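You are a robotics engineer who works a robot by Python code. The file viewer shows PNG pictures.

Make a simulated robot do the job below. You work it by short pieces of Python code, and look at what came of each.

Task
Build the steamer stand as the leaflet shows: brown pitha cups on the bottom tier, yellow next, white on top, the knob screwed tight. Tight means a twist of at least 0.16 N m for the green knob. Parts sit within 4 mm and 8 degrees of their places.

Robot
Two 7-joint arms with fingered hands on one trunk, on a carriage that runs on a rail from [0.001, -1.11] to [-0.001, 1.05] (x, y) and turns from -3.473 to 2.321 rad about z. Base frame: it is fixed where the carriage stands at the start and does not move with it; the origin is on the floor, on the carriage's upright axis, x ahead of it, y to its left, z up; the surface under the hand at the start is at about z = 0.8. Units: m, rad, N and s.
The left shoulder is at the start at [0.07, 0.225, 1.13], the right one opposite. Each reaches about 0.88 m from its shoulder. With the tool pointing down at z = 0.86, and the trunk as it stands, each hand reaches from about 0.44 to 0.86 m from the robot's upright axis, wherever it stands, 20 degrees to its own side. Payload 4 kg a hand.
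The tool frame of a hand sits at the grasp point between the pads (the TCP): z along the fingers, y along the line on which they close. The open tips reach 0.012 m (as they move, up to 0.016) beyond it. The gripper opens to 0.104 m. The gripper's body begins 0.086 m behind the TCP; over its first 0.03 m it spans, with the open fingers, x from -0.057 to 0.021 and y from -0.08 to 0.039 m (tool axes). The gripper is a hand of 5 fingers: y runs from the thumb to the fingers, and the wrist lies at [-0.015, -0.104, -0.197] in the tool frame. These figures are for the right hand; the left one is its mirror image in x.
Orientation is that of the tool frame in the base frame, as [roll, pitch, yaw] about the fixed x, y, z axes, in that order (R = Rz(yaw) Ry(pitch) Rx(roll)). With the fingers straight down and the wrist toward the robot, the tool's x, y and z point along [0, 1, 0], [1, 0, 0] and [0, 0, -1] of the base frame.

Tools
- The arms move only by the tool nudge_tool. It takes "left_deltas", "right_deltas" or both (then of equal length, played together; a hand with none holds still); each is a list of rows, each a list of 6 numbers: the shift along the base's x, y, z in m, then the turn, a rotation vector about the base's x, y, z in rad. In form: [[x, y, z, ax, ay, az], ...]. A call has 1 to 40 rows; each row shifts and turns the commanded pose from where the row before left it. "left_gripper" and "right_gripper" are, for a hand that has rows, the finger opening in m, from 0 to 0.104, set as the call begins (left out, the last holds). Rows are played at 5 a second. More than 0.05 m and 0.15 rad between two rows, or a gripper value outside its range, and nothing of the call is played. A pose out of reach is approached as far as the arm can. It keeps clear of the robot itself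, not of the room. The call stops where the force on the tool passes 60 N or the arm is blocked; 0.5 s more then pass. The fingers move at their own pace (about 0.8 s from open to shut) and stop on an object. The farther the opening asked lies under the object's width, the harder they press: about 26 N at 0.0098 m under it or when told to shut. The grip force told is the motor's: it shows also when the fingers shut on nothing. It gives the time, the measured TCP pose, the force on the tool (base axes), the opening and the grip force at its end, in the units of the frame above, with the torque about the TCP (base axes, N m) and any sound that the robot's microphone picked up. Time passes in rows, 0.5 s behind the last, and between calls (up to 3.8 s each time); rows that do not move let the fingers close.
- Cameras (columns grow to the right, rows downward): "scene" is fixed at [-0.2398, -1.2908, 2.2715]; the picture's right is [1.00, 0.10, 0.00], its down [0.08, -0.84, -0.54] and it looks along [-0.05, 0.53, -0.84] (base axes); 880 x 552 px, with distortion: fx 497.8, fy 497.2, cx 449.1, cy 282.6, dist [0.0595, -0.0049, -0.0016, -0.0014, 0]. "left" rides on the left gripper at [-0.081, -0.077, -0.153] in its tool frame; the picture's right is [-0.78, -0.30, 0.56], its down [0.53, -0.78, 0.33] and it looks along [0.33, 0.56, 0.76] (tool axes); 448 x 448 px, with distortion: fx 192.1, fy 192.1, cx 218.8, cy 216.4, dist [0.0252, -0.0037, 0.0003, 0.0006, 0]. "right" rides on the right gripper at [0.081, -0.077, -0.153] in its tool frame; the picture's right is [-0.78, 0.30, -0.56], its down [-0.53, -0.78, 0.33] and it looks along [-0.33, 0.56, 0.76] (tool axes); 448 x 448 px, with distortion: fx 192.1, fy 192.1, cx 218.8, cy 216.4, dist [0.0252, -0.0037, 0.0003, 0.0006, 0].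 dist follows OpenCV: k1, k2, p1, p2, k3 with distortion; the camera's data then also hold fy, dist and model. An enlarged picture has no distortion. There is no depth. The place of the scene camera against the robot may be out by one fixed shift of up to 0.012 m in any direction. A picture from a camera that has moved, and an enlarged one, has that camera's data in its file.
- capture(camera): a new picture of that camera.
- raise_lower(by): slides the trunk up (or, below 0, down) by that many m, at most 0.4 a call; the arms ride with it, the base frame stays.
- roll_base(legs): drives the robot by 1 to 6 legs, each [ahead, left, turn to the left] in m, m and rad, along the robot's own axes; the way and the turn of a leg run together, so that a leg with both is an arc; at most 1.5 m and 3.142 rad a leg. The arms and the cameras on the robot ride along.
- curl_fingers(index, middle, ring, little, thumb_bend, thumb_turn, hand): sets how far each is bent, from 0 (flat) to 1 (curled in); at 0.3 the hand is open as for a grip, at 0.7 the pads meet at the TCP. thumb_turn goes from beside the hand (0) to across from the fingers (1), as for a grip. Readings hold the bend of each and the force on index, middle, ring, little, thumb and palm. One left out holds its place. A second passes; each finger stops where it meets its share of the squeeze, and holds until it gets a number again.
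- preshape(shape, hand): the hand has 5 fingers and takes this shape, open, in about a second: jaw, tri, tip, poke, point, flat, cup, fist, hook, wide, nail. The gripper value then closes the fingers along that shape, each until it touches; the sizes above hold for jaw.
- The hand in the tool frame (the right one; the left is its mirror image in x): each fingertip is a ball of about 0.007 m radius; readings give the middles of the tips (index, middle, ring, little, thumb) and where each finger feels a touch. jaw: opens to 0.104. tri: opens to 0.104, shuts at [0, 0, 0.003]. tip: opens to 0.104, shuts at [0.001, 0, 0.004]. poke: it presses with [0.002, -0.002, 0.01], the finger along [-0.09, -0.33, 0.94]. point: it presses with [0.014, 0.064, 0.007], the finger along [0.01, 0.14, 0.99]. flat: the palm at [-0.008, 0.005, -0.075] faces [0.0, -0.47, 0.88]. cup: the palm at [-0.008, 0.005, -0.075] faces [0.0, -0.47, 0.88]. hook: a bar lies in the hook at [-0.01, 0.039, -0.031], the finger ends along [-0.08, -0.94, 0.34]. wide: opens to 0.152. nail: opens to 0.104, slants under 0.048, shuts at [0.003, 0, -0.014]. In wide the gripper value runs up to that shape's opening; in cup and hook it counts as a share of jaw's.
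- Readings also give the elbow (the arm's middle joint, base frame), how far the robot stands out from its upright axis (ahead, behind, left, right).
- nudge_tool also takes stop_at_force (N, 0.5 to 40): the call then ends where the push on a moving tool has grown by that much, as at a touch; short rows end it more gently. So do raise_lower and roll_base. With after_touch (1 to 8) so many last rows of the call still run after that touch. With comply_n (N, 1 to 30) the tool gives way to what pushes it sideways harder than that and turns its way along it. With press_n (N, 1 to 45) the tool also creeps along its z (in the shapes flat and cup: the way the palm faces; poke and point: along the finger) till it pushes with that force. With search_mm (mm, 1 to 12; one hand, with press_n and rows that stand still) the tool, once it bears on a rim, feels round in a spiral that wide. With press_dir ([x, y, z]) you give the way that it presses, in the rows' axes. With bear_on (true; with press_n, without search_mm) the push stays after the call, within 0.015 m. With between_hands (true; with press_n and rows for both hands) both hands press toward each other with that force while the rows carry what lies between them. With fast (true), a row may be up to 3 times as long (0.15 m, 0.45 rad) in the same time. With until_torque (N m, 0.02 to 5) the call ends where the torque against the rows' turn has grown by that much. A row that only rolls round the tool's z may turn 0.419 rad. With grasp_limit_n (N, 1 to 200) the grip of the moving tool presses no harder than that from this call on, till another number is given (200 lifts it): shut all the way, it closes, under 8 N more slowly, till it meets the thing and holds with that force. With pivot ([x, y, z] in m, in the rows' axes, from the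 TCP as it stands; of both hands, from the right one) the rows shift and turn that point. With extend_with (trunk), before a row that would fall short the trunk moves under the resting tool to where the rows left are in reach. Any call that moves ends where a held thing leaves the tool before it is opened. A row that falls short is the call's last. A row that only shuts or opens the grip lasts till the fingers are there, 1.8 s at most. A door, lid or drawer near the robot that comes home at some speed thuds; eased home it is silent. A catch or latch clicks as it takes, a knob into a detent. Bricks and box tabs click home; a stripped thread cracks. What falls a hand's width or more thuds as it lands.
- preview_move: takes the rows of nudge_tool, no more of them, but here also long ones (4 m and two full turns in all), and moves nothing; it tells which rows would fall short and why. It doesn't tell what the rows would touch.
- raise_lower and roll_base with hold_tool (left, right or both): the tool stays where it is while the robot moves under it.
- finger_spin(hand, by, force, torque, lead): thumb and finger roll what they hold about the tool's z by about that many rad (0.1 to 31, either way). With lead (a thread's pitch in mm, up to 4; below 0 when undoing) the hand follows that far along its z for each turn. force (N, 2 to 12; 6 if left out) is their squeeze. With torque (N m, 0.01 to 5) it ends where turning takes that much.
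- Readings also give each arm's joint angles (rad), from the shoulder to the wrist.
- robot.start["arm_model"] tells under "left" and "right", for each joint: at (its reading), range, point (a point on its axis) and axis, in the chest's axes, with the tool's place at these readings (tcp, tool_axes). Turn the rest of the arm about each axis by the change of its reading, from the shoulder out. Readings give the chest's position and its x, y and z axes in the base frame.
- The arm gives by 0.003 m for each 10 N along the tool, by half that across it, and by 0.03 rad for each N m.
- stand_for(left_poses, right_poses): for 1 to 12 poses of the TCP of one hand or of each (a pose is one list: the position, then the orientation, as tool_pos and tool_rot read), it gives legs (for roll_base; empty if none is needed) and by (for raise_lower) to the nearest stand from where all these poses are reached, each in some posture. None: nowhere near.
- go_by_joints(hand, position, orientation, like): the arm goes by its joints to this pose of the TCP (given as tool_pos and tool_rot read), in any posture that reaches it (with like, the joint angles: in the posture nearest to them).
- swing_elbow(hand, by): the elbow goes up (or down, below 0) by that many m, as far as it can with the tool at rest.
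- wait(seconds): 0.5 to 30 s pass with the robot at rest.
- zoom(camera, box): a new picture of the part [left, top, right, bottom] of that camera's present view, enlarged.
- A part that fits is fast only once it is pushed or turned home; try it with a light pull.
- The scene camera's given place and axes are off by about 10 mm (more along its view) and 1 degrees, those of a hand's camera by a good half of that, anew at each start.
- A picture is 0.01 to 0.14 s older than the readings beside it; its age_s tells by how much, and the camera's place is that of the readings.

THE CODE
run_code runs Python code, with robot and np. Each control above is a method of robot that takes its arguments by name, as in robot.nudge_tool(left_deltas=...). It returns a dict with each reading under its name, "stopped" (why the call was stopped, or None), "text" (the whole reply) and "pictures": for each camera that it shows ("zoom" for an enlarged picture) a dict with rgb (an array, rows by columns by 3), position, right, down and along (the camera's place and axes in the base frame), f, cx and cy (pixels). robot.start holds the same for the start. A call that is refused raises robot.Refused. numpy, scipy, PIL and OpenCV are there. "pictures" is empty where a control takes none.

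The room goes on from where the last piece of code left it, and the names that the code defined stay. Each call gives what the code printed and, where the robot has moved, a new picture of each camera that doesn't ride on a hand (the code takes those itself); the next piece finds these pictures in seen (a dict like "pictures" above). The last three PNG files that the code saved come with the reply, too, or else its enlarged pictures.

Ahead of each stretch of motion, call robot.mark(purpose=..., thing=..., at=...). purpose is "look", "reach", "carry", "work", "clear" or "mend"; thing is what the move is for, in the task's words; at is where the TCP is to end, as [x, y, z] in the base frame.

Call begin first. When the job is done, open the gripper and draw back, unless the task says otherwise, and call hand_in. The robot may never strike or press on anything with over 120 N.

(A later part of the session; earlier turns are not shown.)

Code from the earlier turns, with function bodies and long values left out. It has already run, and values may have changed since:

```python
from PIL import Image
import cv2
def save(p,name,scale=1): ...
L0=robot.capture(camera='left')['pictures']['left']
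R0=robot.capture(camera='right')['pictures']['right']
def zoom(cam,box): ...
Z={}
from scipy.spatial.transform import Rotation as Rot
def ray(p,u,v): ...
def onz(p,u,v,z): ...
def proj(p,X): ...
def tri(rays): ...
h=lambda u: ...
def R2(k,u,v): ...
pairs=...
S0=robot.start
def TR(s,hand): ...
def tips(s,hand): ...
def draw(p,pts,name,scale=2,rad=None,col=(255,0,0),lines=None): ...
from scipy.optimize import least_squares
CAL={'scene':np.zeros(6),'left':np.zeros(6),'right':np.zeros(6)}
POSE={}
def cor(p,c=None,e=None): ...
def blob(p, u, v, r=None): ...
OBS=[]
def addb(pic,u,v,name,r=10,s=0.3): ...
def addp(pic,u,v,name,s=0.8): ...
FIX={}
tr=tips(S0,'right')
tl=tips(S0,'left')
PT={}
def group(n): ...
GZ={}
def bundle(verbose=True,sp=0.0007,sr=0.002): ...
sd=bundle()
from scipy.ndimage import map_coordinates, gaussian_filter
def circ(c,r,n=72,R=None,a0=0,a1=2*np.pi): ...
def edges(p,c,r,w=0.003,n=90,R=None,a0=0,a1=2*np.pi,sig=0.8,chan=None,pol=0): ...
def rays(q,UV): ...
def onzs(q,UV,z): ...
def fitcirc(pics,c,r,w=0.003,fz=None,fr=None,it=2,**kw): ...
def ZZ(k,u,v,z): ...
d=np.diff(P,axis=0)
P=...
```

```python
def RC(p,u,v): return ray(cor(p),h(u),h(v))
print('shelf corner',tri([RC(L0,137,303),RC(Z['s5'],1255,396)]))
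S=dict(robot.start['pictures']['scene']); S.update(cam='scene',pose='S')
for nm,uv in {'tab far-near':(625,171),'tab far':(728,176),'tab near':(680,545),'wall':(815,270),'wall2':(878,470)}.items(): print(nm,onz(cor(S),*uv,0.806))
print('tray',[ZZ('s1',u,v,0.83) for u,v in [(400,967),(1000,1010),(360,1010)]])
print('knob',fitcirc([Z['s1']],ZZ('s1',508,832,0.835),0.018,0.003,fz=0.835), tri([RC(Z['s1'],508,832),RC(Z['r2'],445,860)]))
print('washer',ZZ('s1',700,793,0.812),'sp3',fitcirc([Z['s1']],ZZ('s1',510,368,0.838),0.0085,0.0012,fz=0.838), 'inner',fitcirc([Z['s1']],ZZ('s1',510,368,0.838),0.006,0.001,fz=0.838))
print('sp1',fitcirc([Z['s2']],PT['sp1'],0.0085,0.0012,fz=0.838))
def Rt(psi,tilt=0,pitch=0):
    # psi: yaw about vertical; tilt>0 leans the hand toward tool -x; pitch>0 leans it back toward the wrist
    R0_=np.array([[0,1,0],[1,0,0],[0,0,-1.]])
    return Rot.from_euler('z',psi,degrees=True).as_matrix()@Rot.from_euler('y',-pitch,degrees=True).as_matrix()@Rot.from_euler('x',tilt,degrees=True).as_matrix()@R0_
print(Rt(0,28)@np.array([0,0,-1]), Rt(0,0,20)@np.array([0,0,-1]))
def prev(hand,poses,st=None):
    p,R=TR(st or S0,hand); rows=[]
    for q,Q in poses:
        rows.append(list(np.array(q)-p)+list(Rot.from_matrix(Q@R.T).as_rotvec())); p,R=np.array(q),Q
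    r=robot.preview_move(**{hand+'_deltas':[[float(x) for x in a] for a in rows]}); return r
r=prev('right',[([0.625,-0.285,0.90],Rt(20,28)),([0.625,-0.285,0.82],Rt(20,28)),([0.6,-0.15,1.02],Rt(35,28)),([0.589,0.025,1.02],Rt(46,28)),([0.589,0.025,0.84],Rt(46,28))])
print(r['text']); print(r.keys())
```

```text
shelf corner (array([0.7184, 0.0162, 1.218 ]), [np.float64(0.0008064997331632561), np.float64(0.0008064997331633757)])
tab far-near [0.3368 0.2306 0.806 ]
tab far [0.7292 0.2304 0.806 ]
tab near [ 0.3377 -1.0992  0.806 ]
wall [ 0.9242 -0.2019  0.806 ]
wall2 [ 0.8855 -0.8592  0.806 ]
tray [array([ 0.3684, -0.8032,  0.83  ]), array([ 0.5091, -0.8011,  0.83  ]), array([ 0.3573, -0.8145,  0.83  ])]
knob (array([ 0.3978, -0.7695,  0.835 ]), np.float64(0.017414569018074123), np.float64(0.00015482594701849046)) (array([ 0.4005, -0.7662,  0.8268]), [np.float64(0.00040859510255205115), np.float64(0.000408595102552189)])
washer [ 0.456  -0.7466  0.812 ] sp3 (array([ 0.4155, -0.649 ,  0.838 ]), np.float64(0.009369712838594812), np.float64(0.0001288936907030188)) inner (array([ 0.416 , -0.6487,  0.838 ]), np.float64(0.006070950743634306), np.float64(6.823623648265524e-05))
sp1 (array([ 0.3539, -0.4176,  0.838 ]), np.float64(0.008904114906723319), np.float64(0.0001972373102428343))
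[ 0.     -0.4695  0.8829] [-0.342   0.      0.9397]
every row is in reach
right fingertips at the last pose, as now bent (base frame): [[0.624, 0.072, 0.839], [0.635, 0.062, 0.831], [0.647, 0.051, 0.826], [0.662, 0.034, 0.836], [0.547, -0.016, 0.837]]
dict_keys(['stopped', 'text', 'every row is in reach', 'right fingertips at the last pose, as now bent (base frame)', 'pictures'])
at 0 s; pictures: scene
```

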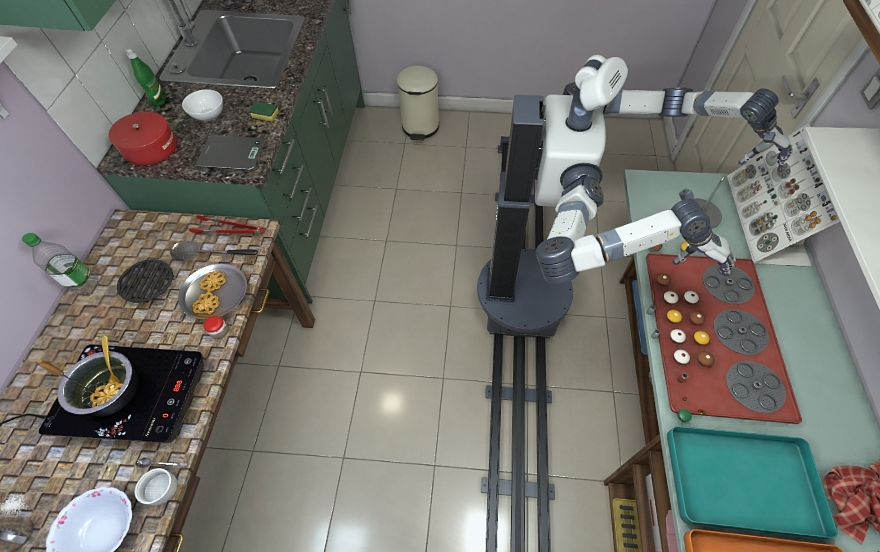

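```python
ROD=np.array([0.5893,0.0245,0.994])
CAMT={}
for hand,p in (('left',L0),('right',R0)):
    t,R=TR(S0,hand); q=cor(p)
    CAMT[hand]={k:R.T@(q[k]-(t if k=='position' else 0)) for k in('position','right','down','along')}
def vcam(hand,t,R):
    q={k:R@v+(t if k=='position' else 0) for k,v in CAMT[hand].items()}; q.update(f=192.1,cx=218.8,cy=216.4,dist=L0['dist']); return q
for psi,pit,t in [(-35,30,[0.58,0.21,0.875]),(-30,30,[0.58,0.21,0.875]),(-40,30,[0.56,0.20,0.875]),(-45,25,[0.56,0.20,0.87])]:
    q=vcam('left',np.array(t),Rt(psi,0,pit)); print(psi,pit,q['position'],np.linalg.norm(q['position']-ROD))
    print(proj(q,[ROD,ROD+[0,0,0.05],[0.589,0.025,0.81],ROD+[-0.06,-0.055,0.02],ROD+[0.06,0.055,0.02],[0.755,-0.143,0.868]]).round().tolist())
    print(prev('left',[([0.60,0.15,1.05],Rt(psi/2,0,pit/2)),(t,Rt(psi,0,pit))])['text'])
def ring(a,z): return np.r_[ROD[:2]+0.0515*np.array([np.cos(np.radians(a)),np.sin(np.radians(a))]),z]
print(prev('right',[([0.49,-0.44,0.83],Rt(-30)),([0.5,-0.2,0.92],Rt(-30)),(ring(206.6,0.85),Rt(-35)),(ring(206.6,0.95),Rt(-45))])['text'])
print(prev('left',[([0.5,0.1,1.0],Rt(-20)),([0.407,-0.297,0.90],Rt(-45)),([0.407,-0.297,0.825],Rt(-45)),([0.45,-0.05,0.92],Rt(-45)),([0.55,0.14,0.92],Rt(-45)),(ring(26.6,0.85),Rt(-50))])['text'])
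```

```text
-35 30 [0.4162 0.2269 0.9693] 0.2674462464765882
[[261.0, 28.0], [231.0, -35.0], [333.0, 174.0], [348.0, -108.0], [190.0, 74.0], [290.0, 108.0]]
every row is in reach
left fingertips at the last pose, as now bent (base frame): [[0.62, 0.177, 0.902], [0.631, 0.19, 0.902], [0.64, 0.204, 0.906], [0.638, 0.224, 0.921], [0.54, 0.24, 0.844]]
-30 30 [0.4153 0.2125 0.9693] 0.25733774897158
[[273.0, 14.0], [241.0, -57.0], [345.0, 173.0], [378.0, -149.0], [196.0, 65.0], [305.0, 98.0]]
every row is in reach
left fingertips at the last pose, as now bent (base frame): [[0.623, 0.18, 0.902], [0.633, 0.194, 0.902], [0.64, 0.21, 0.906], [0.637, 0.229, 0.921], [0.538, 0.236, 0.844]]
-40 30 [0.3983 0.2311 0.9693] 0.2824366839451547
[[234.0, 58.0], [205.0, 7.0], [305.0, 182.0], [296.0, -41.0], [173.0, 95.0], [267.0, 123.0]]
every row is in reach
left fingertips at the last pose, as now bent (base frame): [[0.597, 0.164, 0.902], [0.609, 0.176, 0.902], [0.619, 0.189, 0.906], [0.619, 0.209, 0.921], [0.523, 0.234, 0.844]]
-45 25 [0.4078 0.2389 0.9765] 0.28141228543063157
[[216.0, 51.0], [184.0, -4.0], [290.0, 175.0], [274.0, -49.0], [153.0, 89.0], [246.0, 118.0]]
every row is in reach
left fingertips at the last pose, as now bent (base frame): [[0.595, 0.159, 0.892], [0.608, 0.17, 0.892], [0.619, 0.183, 0.896], [0.622, 0.201, 0.912], [0.524, 0.239, 0.844]]
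every row is in reach
right fingertips at the last pose, as now bent (base frame): [[0.588, -0.035, 0.946], [0.577, -0.048, 0.945], [0.565, -0.06, 0.949], [0.553, -0.069, 0.968], [0.501, 0.043, 0.947]]
every row is in reach
left fingertips at the last pose, as now bent (base frame): [[0.669, 0.001, 0.848], [0.683, 0.011, 0.847], [0.696, 0.021, 0.851], [0.706, 0.033, 0.87], [0.599, 0.094, 0.849]]
at 0 s; pictures: scene
```

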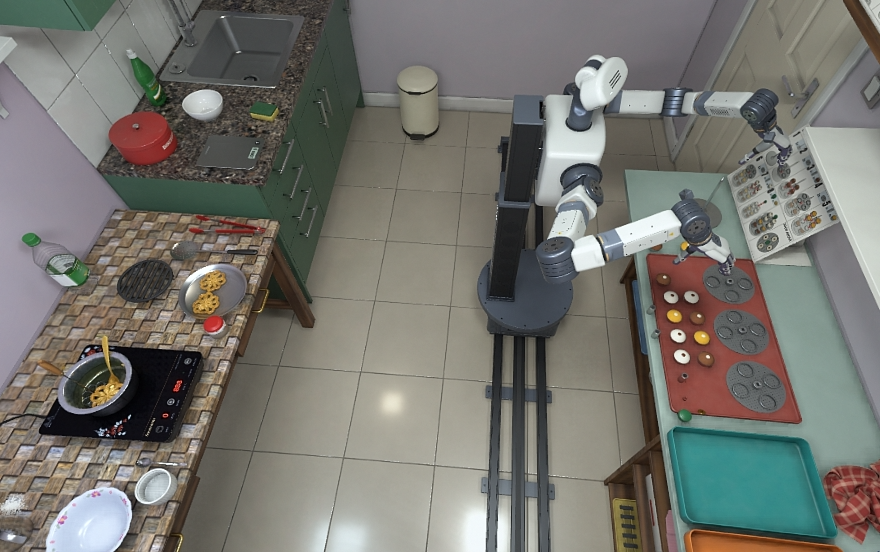

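```python
print('door foot',onz(cor(S),675,165,0),onz(cor(S),640,108,0))
from scipy.spatial.transform import Slerp
CMD={'left':(np.array([0.6505,-0.009,1.0998]),Rt(0)),'right':(np.array([0.3709,-0.4489,1.135]),Rt(0))}
ST=S0
def dense(p0,R0_,wps,blend=0.03):
    # polyline with rounded corners; wps: (pos,R or None[,blend])
    P=[np.array(p0,float)];Rs=[R0_];B=[0]
    for w in wps:
        P.append(np.array(w[0],float));Rs.append(Rs[-1] if w[1] is None else w[1]);B.append(w[2] if len(w)>2 else blend)
    L=[max(np.linalg.norm(P[i+1]-P[i]),0.3*Rot.from_matrix(Rs[i+1]@Rs[i].T).magnitude(),1e-6) for i in range(len(P)-1)]
    s=np.r_[0,np.cumsum(L)]; Pa=np.array(P); sl=Slerp(s,Rot.from_matrix(Rs))
    def lin(t):
        t=min(max(t,0),s[-1]); return np.array([np.interp(t,s,Pa[:,k]) for k in range(3)]),sl(t)
    def f(t):
        for i in range(1,len(P)-1):
            b=min(B[i],L[i-1]/2,L[i]/2)
            if b>0 and abs(t-s[i])<b:
                u=(t-s[i]+b)/(2*b); (a,Ra),(c,Rc)=lin(s[i]-b),lin(s[i]+b); Rm=Rot.from_matrix(Rs[i])
                return (1-u)**2*a+2*u*(1-u)*P[i]+u*u*c, (Rot.from_rotvec((1-u)**2*(Ra*Rm.inv()).as_rotvec()+u*u*(Rc*Rm.inv()).as_rotvec())*Rm).as_matrix()
        a,Ra=lin(t); return a,Ra.as_matrix()
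    return f,s[-1]
def prof(n):
    w=np.minimum(np.minimum(np.arange(n)+0.6,np.arange(n)[::-1]+0.45)/2.5,1.0); return np.cumsum(w)/w.sum()
def nrows(L,v):
    n=1
    while np.diff(np.r_[0,prof(n)]).max()*L>v: n+=1
    return n
def plan(hand,wps,v=0.04,n=None):
    p,R=CMD[hand]; f,L=dense(p,R,wps); n=n or nrows(L,v); rows=[];poses=[]
    for u in prof(n):
        q,Q=f(u*L); rows.append([float(x) for x in np.r_[q-p,Rot.from_matrix(Q@R.T).as_rotvec()]]); p,R=q,Q; poses.append((q,Q))
    return rows,poses
def show(r,hands):
    if r.get('stopped'): print('STOPPED:',r['stopped'])
    for hd in hands:
        p,R=TR(r,hd); print(hd,'pos',p,'err mm',((p-CMD[hd][0])*1000).round(1),'rot err',Rot.from_matrix(R@CMD[hd][1].T).as_rotvec().round(3),'F',r[hd+'_force'],'T',r[hd+'_torque'],'open',r[hd+'_opening'],'grip',r[hd+'_finger_force'],r[hd+'_finger forces'])
    ex=[l for l in r['text'].split('\n') if not any(l.startswith(a) for a in('left_','right_','clock','trunk travel','robot x','stands out','chest'))]
    if ex: print(' | '.join(ex))
def move(left=None,right=None,v=0.04,lg=None,rg=None,tail=0,check=True,quiet=False,**kw):
    global ST
    W={k:w for k,w in(('left',left),('right',right)) if w is not None}
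    n=max(len(plan(k,w,v)[0]) for k,w in W.items())
    pl={k:plan(k,w,v,n) for k,w in W.items()}
    a={k+'_deltas':pl[k][0]+[[0.]*6]*tail for k in W}
    if check:
        t=robot.preview_move(**a)['text']
        if not t.startswith('every row is in reach'): raise RuntimeError(t)
    if lg is not None: a['left_gripper']=float(lg)
    if rg is not None: a['right_gripper']=float(rg)
    r=robot.nudge_tool(**a,**kw); ST=r
    for k in W: CMD[k]=pl[k][1][-1]
    if not quiet or r.get('stopped'): show(r,W)
    if r.get('stopped'):
        for k in W: CMD[k]=(TR(r,k)[0],CMD[k][1] if Rot.from_matrix(TR(r,k)[1]@CMD[k][1].T).magnitude()<0.02 else TR(r,k)[1])
    return r
def mark(p,t,at): robot.mark(purpose=p,thing=t,at=[float(x) for x in at])
NP={'left':0,'right':0}; CUR={'left':'L0','right':'R0','scene':'S'}; FULL={'L0':L0,'R0':R0}; STS={'L0':S0,'R0':S0}; CM={'L0':CMD['left'],'R0':CMD['right']}
def cap(hand):
    p=robot.capture(camera=hand)['pictures'][hand]; NP[hand]+=1
    CUR[hand]=hand[0].upper()+str(NP[hand]); p.update(cam=hand,pose=CUR[hand]); FULL[CUR[hand]]=p; STS[CUR[hand]]=ST; CM[CUR[hand]]=CMD[hand]
    t,R=CMD[hand]; print(CUR[hand],'cam in cmd frame',R.T@(p['position']-t),R.T@p['along'])
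    return p
def zm(cam,box):
    z=zoom(cam,box); z.update(cam=cam,pose=CUR[cam]); return z
def zat(cam,X,half=None):
    p=S if cam=='scene' else FULL[CUR[cam]]; u,v=proj(cor(p),X)[0]
    hw=half or (73 if cam=='scene' else 37); hh=hw*552/880 if cam=='scene' else hw
    W,H=(880,552) if cam=='scene' else (448,448)
    u=min(max(u,hw),W-hw); v=min(max(v,hh),H-hh)
    return zm(cam,[u-hw,v-hh,u+hw,v+hh])
mark('reach','first plate',[0.625,-0.285,0.822])
r=robot.preshape(shape='tip',hand='right'); ST=r
print(r['right_fingertips'],r['right_bend'],r['right_opening'])
LREST=(np.array([0.565,0.185,0.885]),Rt(-42,0,40))
r=move(left=[([0.58,0.14,1.05],Rt(-20,0,15))],right=[([0.52,-0.36,1.0],Rt(10,14))],rg=0.04)
print(r['right_fingertips'],r['right_bend'],r['right_opening'])
L1=cap('left');R1=cap('right'); save(L1,'a.png',2); save(R1,'b.png',2)
```

```text
door foot [0.961  1.1524 0.    ] [0.8051 1.686  0.    ]
[[0.0005, 0.0579, 0.0028], [-0.0083, -0.004, -0.0419], [-0.0256, -0.008, -0.0502], [-0.0357, -0.0091, -0.0559], [0.0001, -0.0594, 0.002]] [0.31, 0.9, 0.92, 0.92, 0.3, 0.97] 0.1032
left pos [0.5784 0.1395 1.0509] err mm [-1.6 -0.5  0.9] rot err [ 0.003  0.    -0.001] F [0.5, 0.2, 0.0] T [0.02, 0.01, -0.01] open 0.1035 grip 0.0 [0.0, 0.0, 0.1, 0.0, 0.0, 0.0]
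right pos [ 0.5201 -0.3602  0.9992] err mm [ 0.1 -0.2 -0.8] rot err [ 0.001 -0.001  0.001] F [0.1, 0.3, -0.6] T [-0.03, 0.03, 0.0] open 0.0381 grip 0.1 [0.1, 0.0, 0.0, 0.0, 0.0, 0.0]
left joints allow a turn about the tool's z of: [3.491, -2.269] | right joints allow a turn about the tool's z of: [2.967, -2.967]
[[-0.0002, 0.0273, 0.004], [-0.0094, -0.0032, -0.0464], [-0.0246, -0.0067, -0.0551], [-0.036, -0.0077, -0.0621], [0.0005, -0.028, 0.0035]] [0.54, 0.93, 0.95, 0.96, 0.55, 1.0] 0.0381
L1 cam in cmd frame [-0.0827 -0.0782 -0.1534] [0.3355 0.5563 0.7602]
R1 cam in cmd frame [ 0.0816 -0.0772 -0.1538] [-0.3331  0.5576  0.7603]
at 3 s; pictures: scene, a.png, b.png
```

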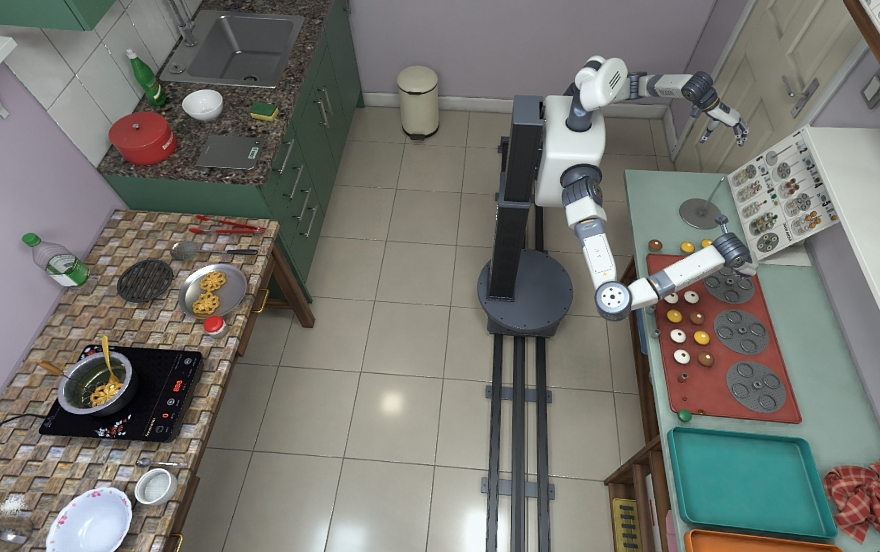

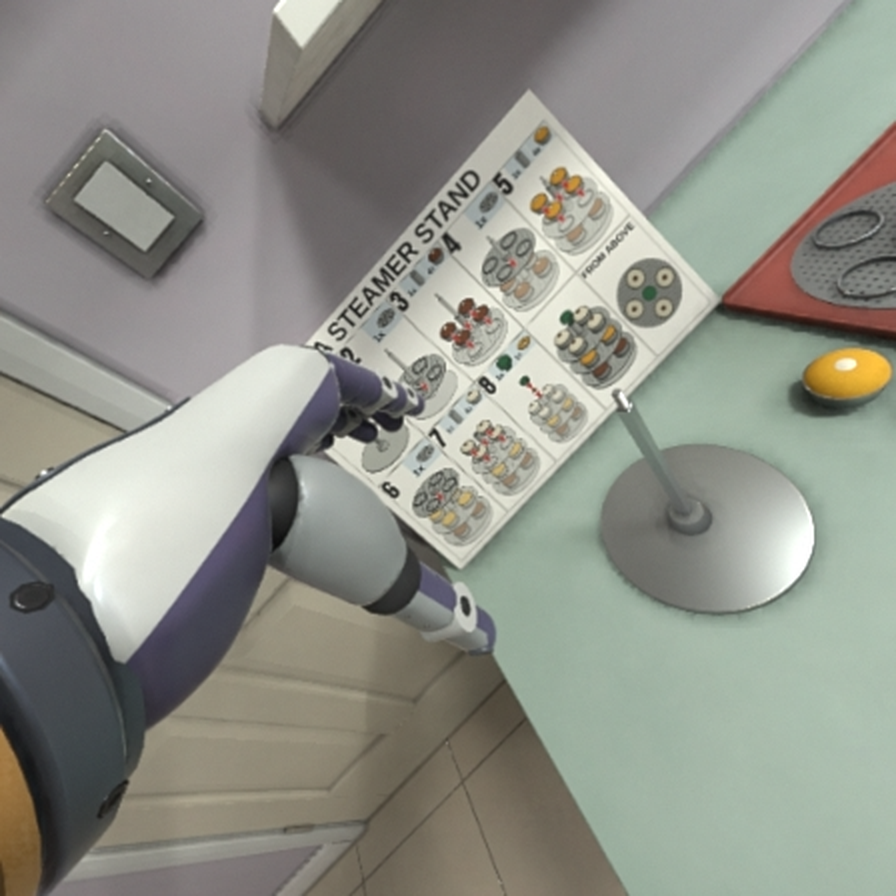

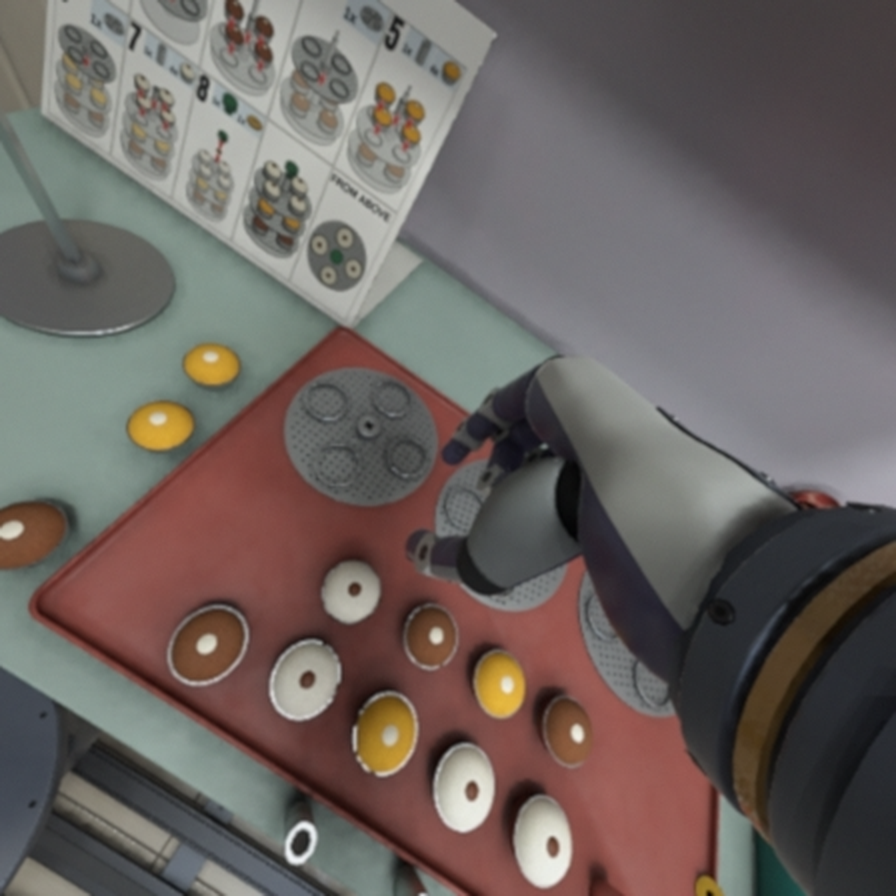

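```python
P=np.array([PT[n] for n in PT if n.startswith('lf')]); LO=P.mean(0); nrm=np.linalg.svd(P-LO)[2][2]; nrm*=np.sign(nrm[2])
LU=np.cross([0,0,1],nrm); LU/=np.linalg.norm(LU); LV=np.cross(nrm,LU); print(LO,nrm,LU,LV)
def rect(p,O,U,V,w,hh,res):
    a=(np.arange(int(w/res))-(int(w/res)-1)/2)*res; b=(np.arange(int(hh/res))-(int(hh/res)-1)/2)*res
    A,B=np.meshgrid(a,-b); X=O+A.reshape(-1,1)*U+B.reshape(-1,1)*V
    uv=proj(cor(p),X).astype(np.float32).reshape(A.shape+(2,))
    H,W=p['rgb'].shape[:2]
    ok=(uv[...,0]>1)&(uv[...,0]<W-2)&(uv[...,1]>1)&(uv[...,1]<H-2)
    return cv2.remap(p['rgb'],uv[...,0],uv[...,1],cv2.INTER_CUBIC),ok
ZS=zm('scene',[715,150,845,262]); Z['s6']=ZS
O=LO+LU*-0.13+LV*0.06
T,ok=rect(ZS,O,LU,LV,0.42,0.28,0.0004); 
g=cv2.cvtColor(T,cv2.COLOR_RGB2GRAY); m=np.zeros_like(g); m[110:-50,60:-50]=255
cs=cv2.goodFeaturesToTrack(cv2.GaussianBlur(g,(0,0),2),36,0.02,90,mask=m,blockSize=21)[:,0]
T2=T.copy()
PATCH={}
for i,(x,y) in enumerate(cs):
    X=O+(x-(T.shape[1]-1)/2)*0.0004*LU-(y-(T.shape[0]-1)/2)*0.0004*LV
    cv2.circle(T2,(int(x),int(y)),22,(255,0,0),1)
    zp=zat('scene',X) if False else ZS
    u,v=proj(cor(zp),X)[0]; n='p%02d'%i; PT[n]=X; OBS.append((zp,u,v,n,0.3)); PATCH[n]=(zp,u,v)
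Image.fromarray(T2).save('a.png')
def match(p,n,srch=0.006,sz=0.02,res=0.0003):
    zp,u,v=PATCH[n]; o,d=ray(cor(zp),u,v); X=o+d*((PT[n]-o)@nrm)/(d@nrm)
    A,oka=rect(zp,X,LU,LV,sz,sz,res); k=int(srch/res); B,okb=rect(p,X,LU,LV,(A.shape[0]+2*k+0.5)*res,(A.shape[0]+2*k+0.5)*res,res)
    if not okb[k:-k,k:-k].all(): return None
    f=lambda I: cv2.GaussianBlur(cv2.cvtColor(I,cv2.COLOR_RGB2GRAY).astype(np.float32),(0,0),1.5)
    M=cv2.matchTemplate(f(B),f(A),cv2.TM_CCOEFF_NORMED); j,i=np.unravel_index(M.argmax(),M.shape)
    if M.max()<0.85 or i in(0,2*k) or j in(0,2*k): return None
    di=0.5*(M[j,i-1]-M[j,i+1])/(M[j,i-1]-2*M[j,i]+M[j,i+1]); dj=0.5*(M[j-1,i]-M[j+1,i])/(M[j-1,i]-2*M[j,i]+M[j+1,i])
    return proj(cor(p),X+(i+di-k)*res*LU-(j+dj-k)*res*LV)[0]
def leaf(cam,pics=None):
    # match leaflet marks in enlarged tiles of the present view
    p=FULL[CUR[cam]] if pics is None else None; done=0
    if pics is None:
        pics=[]; todo=[n for n in PATCH if (PT[n]-p['position'])@p['along']>0.05 and np.all((proj(cor(p),PT[n])>8)&(proj(cor(p),PT[n])<440))]
        while todo:
            z=zat(cam,PT[todo[0]],60); pics.append(z)
            todo=[n for n in todo[1:] if not np.all((proj(cor(z),PT[n])>45)&(proj(cor(z),PT[n])<403))]
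    for n in PATCH:
        best=sorted(pics,key=lambda z:np.abs(proj(cor(z),PT[n])-224).max())
        if not best or np.abs(proj(cor(best[0]),PT[n])-224).max()>215: continue
        uv=match(best[0],n)
        if uv is not None: OBS.append((best[0],uv[0],uv[1],n,0.4)); done+=1
    print('leaf',cam,done)
def dots(cam,names,sheet=None):
    tiles=[]
    for n in names:
        p=S if cam=='scene' else FULL[CUR[cam]]
        uv=proj(cor(p),PT[n])[0]; H,W=p['rgb'].shape[:2]
        if (PT[n]-p['position'])@p['along']<0.03 or not(8<uv[0]<W-8 and 8<uv[1]<H-8): continue
        z=zat(cam,PT[n]); q=cor(z); uv=proj(q,PT[n])[0]; rr=0.0055*q['f']/((PT[n]-q['position'])@q['along'])
        im=gaussian_filter(z['rgb'].astype(np.float32),(rr/3,rr/3,0))
        sc=-im.sum(2) if n[:2]=='w_' or n[:3]=='hub' else im[...,2]
        yy,xx=np.mgrid[:im.shape[0],:im.shape[1]]; sc=np.where(np.hypot(xx-uv[0],yy-uv[1])<rr*1.0,sc,-1e9)
        j,i=np.unravel_index(sc.argmax(),sc.shape); u,v,a=blob(z,i,j,int(rr*2.1))
        e=np.hypot(u-uv[0],v-uv[1])/rr*5.5; ar=a/(np.pi*rr*rr)
        good=e<5 and 0.25<ar<2.2
        t=cv2.warpAffine(z['rgb'],np.float32([[20/rr,0,60-u*20/rr],[0,20/rr,60-v*20/rr]]),(120,120)); cv2.drawMarker(t,(60,60),(0,255,0) if good else (255,0,0),cv2.MARKER_CROSS,12); cv2.putText(t,n,(2,12),0,0.45,(0,0,255)); tiles.append(t)
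        if good: OBS.append((z,u,v,n,0.5))
    if sheet and tiles:
        while len(tiles)%8: tiles.append(np.zeros_like(tiles[0]))
        Image.fromarray(np.vstack([np.hstack(tiles[i:i+8]) for i in range(0,len(tiles),8)])).save(sheet)
CUPS=[n for n in PT if group(n)=='cup']
leaf('left');leaf('right')
dots('right',CUPS+['hub1'],'b.png'); dots('left',['y_c']); dots('scene',['y_c','y_d','br_d'],'c.png')
CUR['left']='L0'; leaf('left',[Z['l3']]); CUR['left']='L1'; leaf('right',[Z['r3']])
def group(n):
    if n in('y_c','y_d','br_d'): return 'cup2'
    if n[:3]=='br_' or n[:2] in('w_','y_'): return 'cup'
    if n in('hub1','hub2','hub3'): return 'hub'
    if n in('sp1','sp2'): return 'sp'
import time; t0=time.time(); sd=bundle(); print(time.time()-t0)
```

```text
[ 0.7494 -0.1261  0.8593] [-0.8612 -0.0165  0.508 ] [ 0.0192 -0.9998  0.    ] [0.5079 0.0097 0.8614]
leaf left 31
leaf right 31
leaf left 17
leaf right 18
code9:63: RuntimeWarning: invalid value encountered in sqrt
  C=np.linalg.inv(r.jac.T@r.jac); sd=np.sqrt(np.diag(C))
scene [ 0.0112  0.0078  0.0045  0.0069 -0.0004  0.0111] [0.0026 0.0024 0.0035 0.0012 0.0016 0.0018]
left [ 0.0031  0.0016  0.0013 -0.0049  0.0033 -0.0084] [0.001  0.001  0.0011 0.0027 0.0028 0.002 ]
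right [-0.0001  0.0004 -0.01   -0.0119 -0.0119 -0.0111] [0.0008 0.0008 0.001  0.0023 0.002  0.0019]
L0 [-0.0004 -0.0002  0.0003 -0.0017  0.0008  0.0007]
L1 [ 0.0005 -0.     -0.0003  0.0009 -0.0009  0.0002]
R0 [ 0.0005  0.0003  0.0003 -0.0002  0.0001  0.0001]
R1 [-0.0005 -0.0003 -0.0003 -0.      0.0011  0.0005]
{'cup': np.float64(0.8383085202252647), 'hub': np.float64(0.823187536749211), 'sp': np.float64(0.8360463749084814), 'cup2': np.float64(0.8326700752451537)} [0.0012 0.0012 0.0014 0.0014]
S 8 rms 0.47 []
R0 14 rms 0.32 []
S 11 rms 0.19 []
S 1 rms 0.1 []
S 9 rms 0.31 []
L0 1 rms 0.08 []
R0 31 rms 0.44 []
L0 28 rms 0.22 []
S 4 rms 0.37 []
R0 5 rms 0.61 []
L0 5 rms 0.38 []
S 36 rms 0.13 []
L1 9 rms 0.12 []
L1 5 rms 0.08 []
L1 8 rms 0.11 []
L1 4 rms 0.05 []
L1 4 rms 0.09 []
L1 1 rms 0.13 []
R1 5 rms 0.12 []
R1 3 rms 0.17 []
R1 2 rms 0.12 []
R1 7 rms 0.19 []
R1 7 rms 0.1 []
R1 2 rms 0.09 []
R1 5 rms 0.11 []
R1 1 rms 0.12 []
R1 1 rms 0.1 []
R1 1 rms 0.16 []
R1 1 rms 0.21 []
R1 1 rms 0.07 []
R1 1 rms 0.05 []
R1 1 rms 0.06 []
R1 1 rms 0.07 []
R1 1 rms 0.07 []
R1 1 rms 0.16 []
R1 1 rms 0.16 []
R1 1 rms 0.16 []
S 1 rms 0.31 []
S 1 rms 0.13 []
S 1 rms 0.4 []
19.952001333236694
at 3 s; pictures: a.png, b.png, c.png
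```

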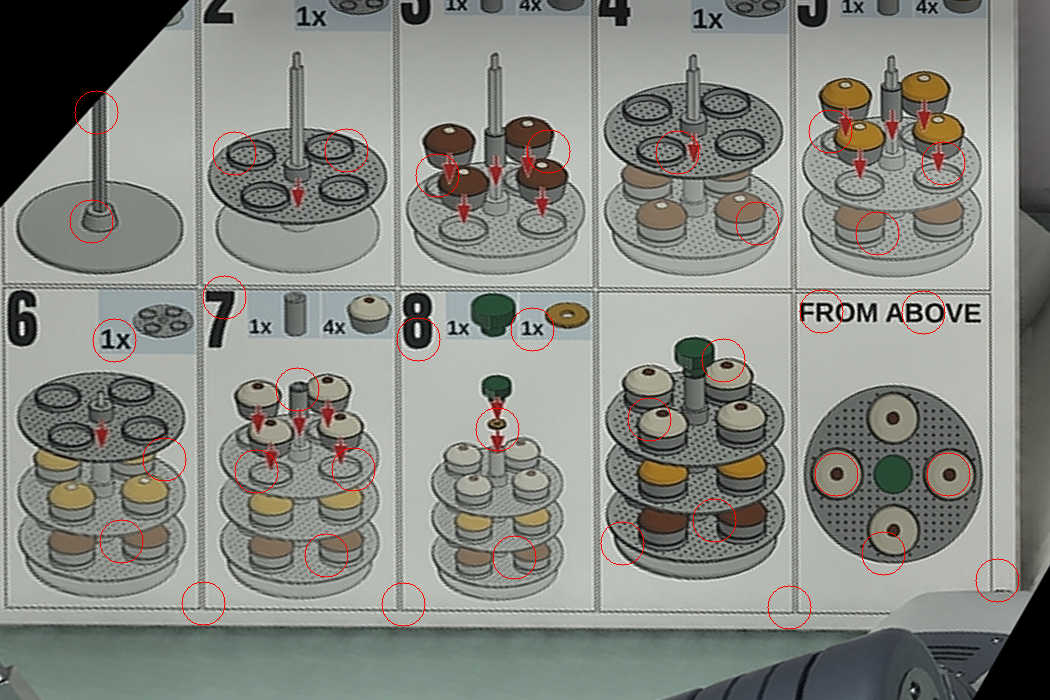

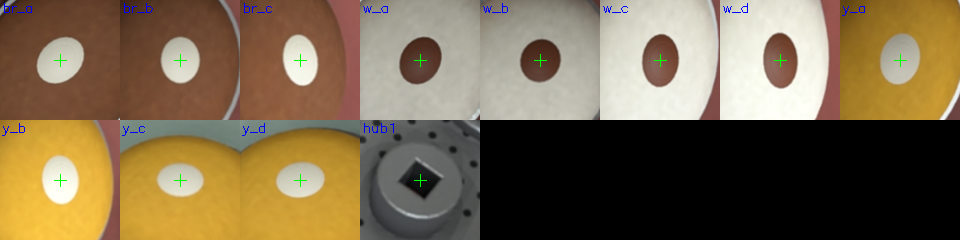

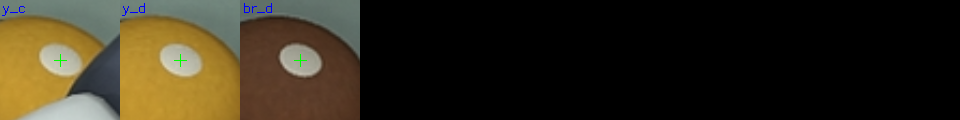

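```python
def norm_xy(p,u,v):
    x=(u-p['cx'])/p['f']; y=(v-p['cy'])/p.get('fy',p['f'])
    if 'dist' in p: x,y=cv2.undistortPoints(np.array([[[x,y]]],float),np.eye(3),np.array(p['dist'],float))[0,0]
    return x,y
def bundle(verbose=True,sp=0.0007,sr=0.0015):
    names=sorted({o[3] for o in OBS if o[3] not in FIX}); ni={n:i for i,n in enumerate(names)}
    for n in names:
        if n not in PT: PT[n]=tri([ray(cor(o[0]),o[1],o[2]) for o in OBS if o[3]==n])[0]
    cams=['scene','left','right']; poses=sorted({o[0]['pose'] for o in OBS}); pi={p:i for i,p in enumerate(poses)}
    rep={o[0]['pose']:o[0] for o in OBS}
    M0=[]
    for p in poses:
        U,_,Vt=np.linalg.svd(np.stack([rep[p][k] for k in('right','down','along')],1)); M0.append(U@Vt)
    M0=np.array(M0); T0=np.array([rep[p]['position'] for p in poses]); pc=np.array([cams.index(rep[p]['cam']) for p in poses])
    gs=sorted({group(n) for n in names}-{None}); fx=sorted(FIX); FX=np.array([FIX[n] for n in fx])
    op=np.array([pi[o[0]['pose']] for o in OBS]); ox=np.array([ni[o[3]] if o[3] in ni else len(names)+fx.index(o[3]) for o in OBS])
    xy=np.array([norm_xy(*o[:3]) for o in OBS]); w=np.array([o[0]['f']/o[4] for o in OBS])
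    x=np.r_[np.concatenate([CAL[c] for c in cams]),np.concatenate([POSE.get(p,np.zeros(6)) for p in poses]),np.concatenate([PT[n] for n in names]),[np.mean([PT[n][2] for n in names if group(n)==g]) for g in gs]]
    ip=18; ix=ip+6*len(poses); ig=ix+3*len(names); x00=x.copy()
    gi=np.array([(ni[n],gs.index(group(n))) for n in names if group(n)])
    ps=np.concatenate([[1e-6]*6 if p=='S' else [sp]*3+[sr]*3 for p in poses]); cs=np.r_[[.012,.012,.016,.012,.012,.012],np.tile([.005,.005,.008,.009,.009,.009],2)]
    def res(x):
        c=x[:18].reshape(3,6)[pc]; e=x[ip:ix].reshape(-1,6); P=np.vstack([x[ix:ig].reshape(-1,3),FX])
        T=T0+np.einsum('nij,nj->ni',M0,c[:,:3])+e[:,:3]; M=Rot.from_rotvec(e[:,3:]).as_matrix()@M0@Rot.from_rotvec(c[:,3:]).as_matrix()
        C=np.einsum('nij,ni->nj',M[op],P[ox]-T[op]); r=(C[:,:2]/C[:,2:]-xy)*w[:,None]
        return np.r_[r.ravel(),x[:18]/cs,x[ip:ix]/ps,(P[gi[:,0],2]-x[ig+gi[:,1]])/0.0002,(x[ix:ig]-x00[ix:ig])/0.1]
    no=2*len(OBS)
    for it in range(5):
        r=res(x); J=np.stack([(res(x+1e-6*np.eye(1,len(x),k)[0])-r)/1e-6 for k in range(len(x))],1)
        W=np.ones(len(r)); W[:no]=1/np.sqrt(1+(r[:no]/1.5)**2)
        A=(J*W[:,None]).T@(J*W[:,None]); dx=-np.linalg.solve(A,(J*W[:,None]).T@(r*W)); x=x+dx
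        if np.abs(dx).max()<2e-5: break
    sd=np.sqrt(np.diag(np.linalg.inv(A)))
    for i,c in enumerate(cams): CAL[c]=x[6*i:6*i+6].copy()
    for i,p in enumerate(poses): POSE[p]=x[ip+6*i:ip+6*i+6].copy()
    for n in names: PT[n]=x[ix+3*ni[n]:][:3].copy()
    for i,g in enumerate(gs): GZ[g]=float(x[ig+i])
    r=res(x)[:no].reshape(-1,2)
    if verbose:
        for i,c in enumerate(cams): print(c,CAL[c],sd[6*i:6*i+6])
        print({g:round(v,4) for g,v in GZ.items()})
        for p in poses:
            if verbose==2 or p in CUR.values(): print(p,POSE[p],(op==pi[p]).sum(),np.sqrt((r[op==pi[p]]**2).mean()).round(2))
        print('outliers',[(o[0]['pose'],o[3],e.round(1)) for o,e in zip(OBS,r) if np.abs(e).max()>3])
    return {n:sd[ix+3*ni[n]:][:3] for n in names}
OBS[:]=[o for o in OBS if not(o[3]=='y_c' and o[0]['pose']=='S')]
zl=zat('left',PT['rodtop']); zr=zat('right',PT['rodtop']); zs=zat('scene',PT['rodtop']-[0,0,0.07]); Z['l4']=zl; Z['s7']=zs; Z['r4']=zr
Z['l5']=zat('left',[0.589,0.025,0.82],60); Z['r5']=zat('right',[0.589,0.025,0.82],60)
Z['r6']=zm('right',[310,374,384,448]); Z['r7']=zm('right',[140,374,214,448])
r=move(left=[LREST],right=[(PT['hub1']+[0,-0.005,0.06],Rt(25,28))],rg=0.035,v=0.035)
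print(r['right_fingertips'])
L2=cap('left');R2_=cap('right'); save(L2,'a.png',2); save(R2_,'b.png',2)
Image.fromarray(np.vstack([np.hstack([zl['rgb'],Z['l5']['rgb']]),np.hstack([Z['r5']['rgb'],Z['r6']['rgb']])])).resize((1792,1792),Image.BICUBIC).save('c.png')
```

```text
left pos [0.5637 0.1851 0.8831] err mm [-1.3  0.1 -1.9] rot err [-0.003  0.004  0.001] F [0.6, -0.4, -0.2] T [0.02, 0.0, 0.02] open 0.1039 grip 0.0 [0.0, 0.0, 0.0, 0.0, 0.0, 0.0]
right pos [ 0.625  -0.2876  0.8837] err mm [-1.4  1.3  0.5] rot err [ 0.005 -0.001 -0.003] F [-0.4, -0.2, 1.0] T [-0.01, -0.01, 0.01] open 0.0349 grip 0.0 [0.0, 0.0, 0.0, 0.0, 0.1, 0.0]
left joints allow a turn about the tool's z of: [0.0, 0.0] | right joints allow a turn about the tool's z of: [2.618, -1.047]
[[0.0, 0.0237, 0.0036], [-0.0094, -0.0032, -0.0464], [-0.0246, -0.0067, -0.0551], [-0.036, -0.0077, -0.0621], [-0.0001, -0.025, 0.003]]
L2 cam in cmd frame [-0.0813 -0.0772 -0.151 ] [0.335  0.5559 0.7607]
R2 cam in cmd frame [ 0.081  -0.078  -0.1538] [-0.3318  0.5581  0.7604]
at 5 s; pictures: scene, a.png, b.png, c.png
```

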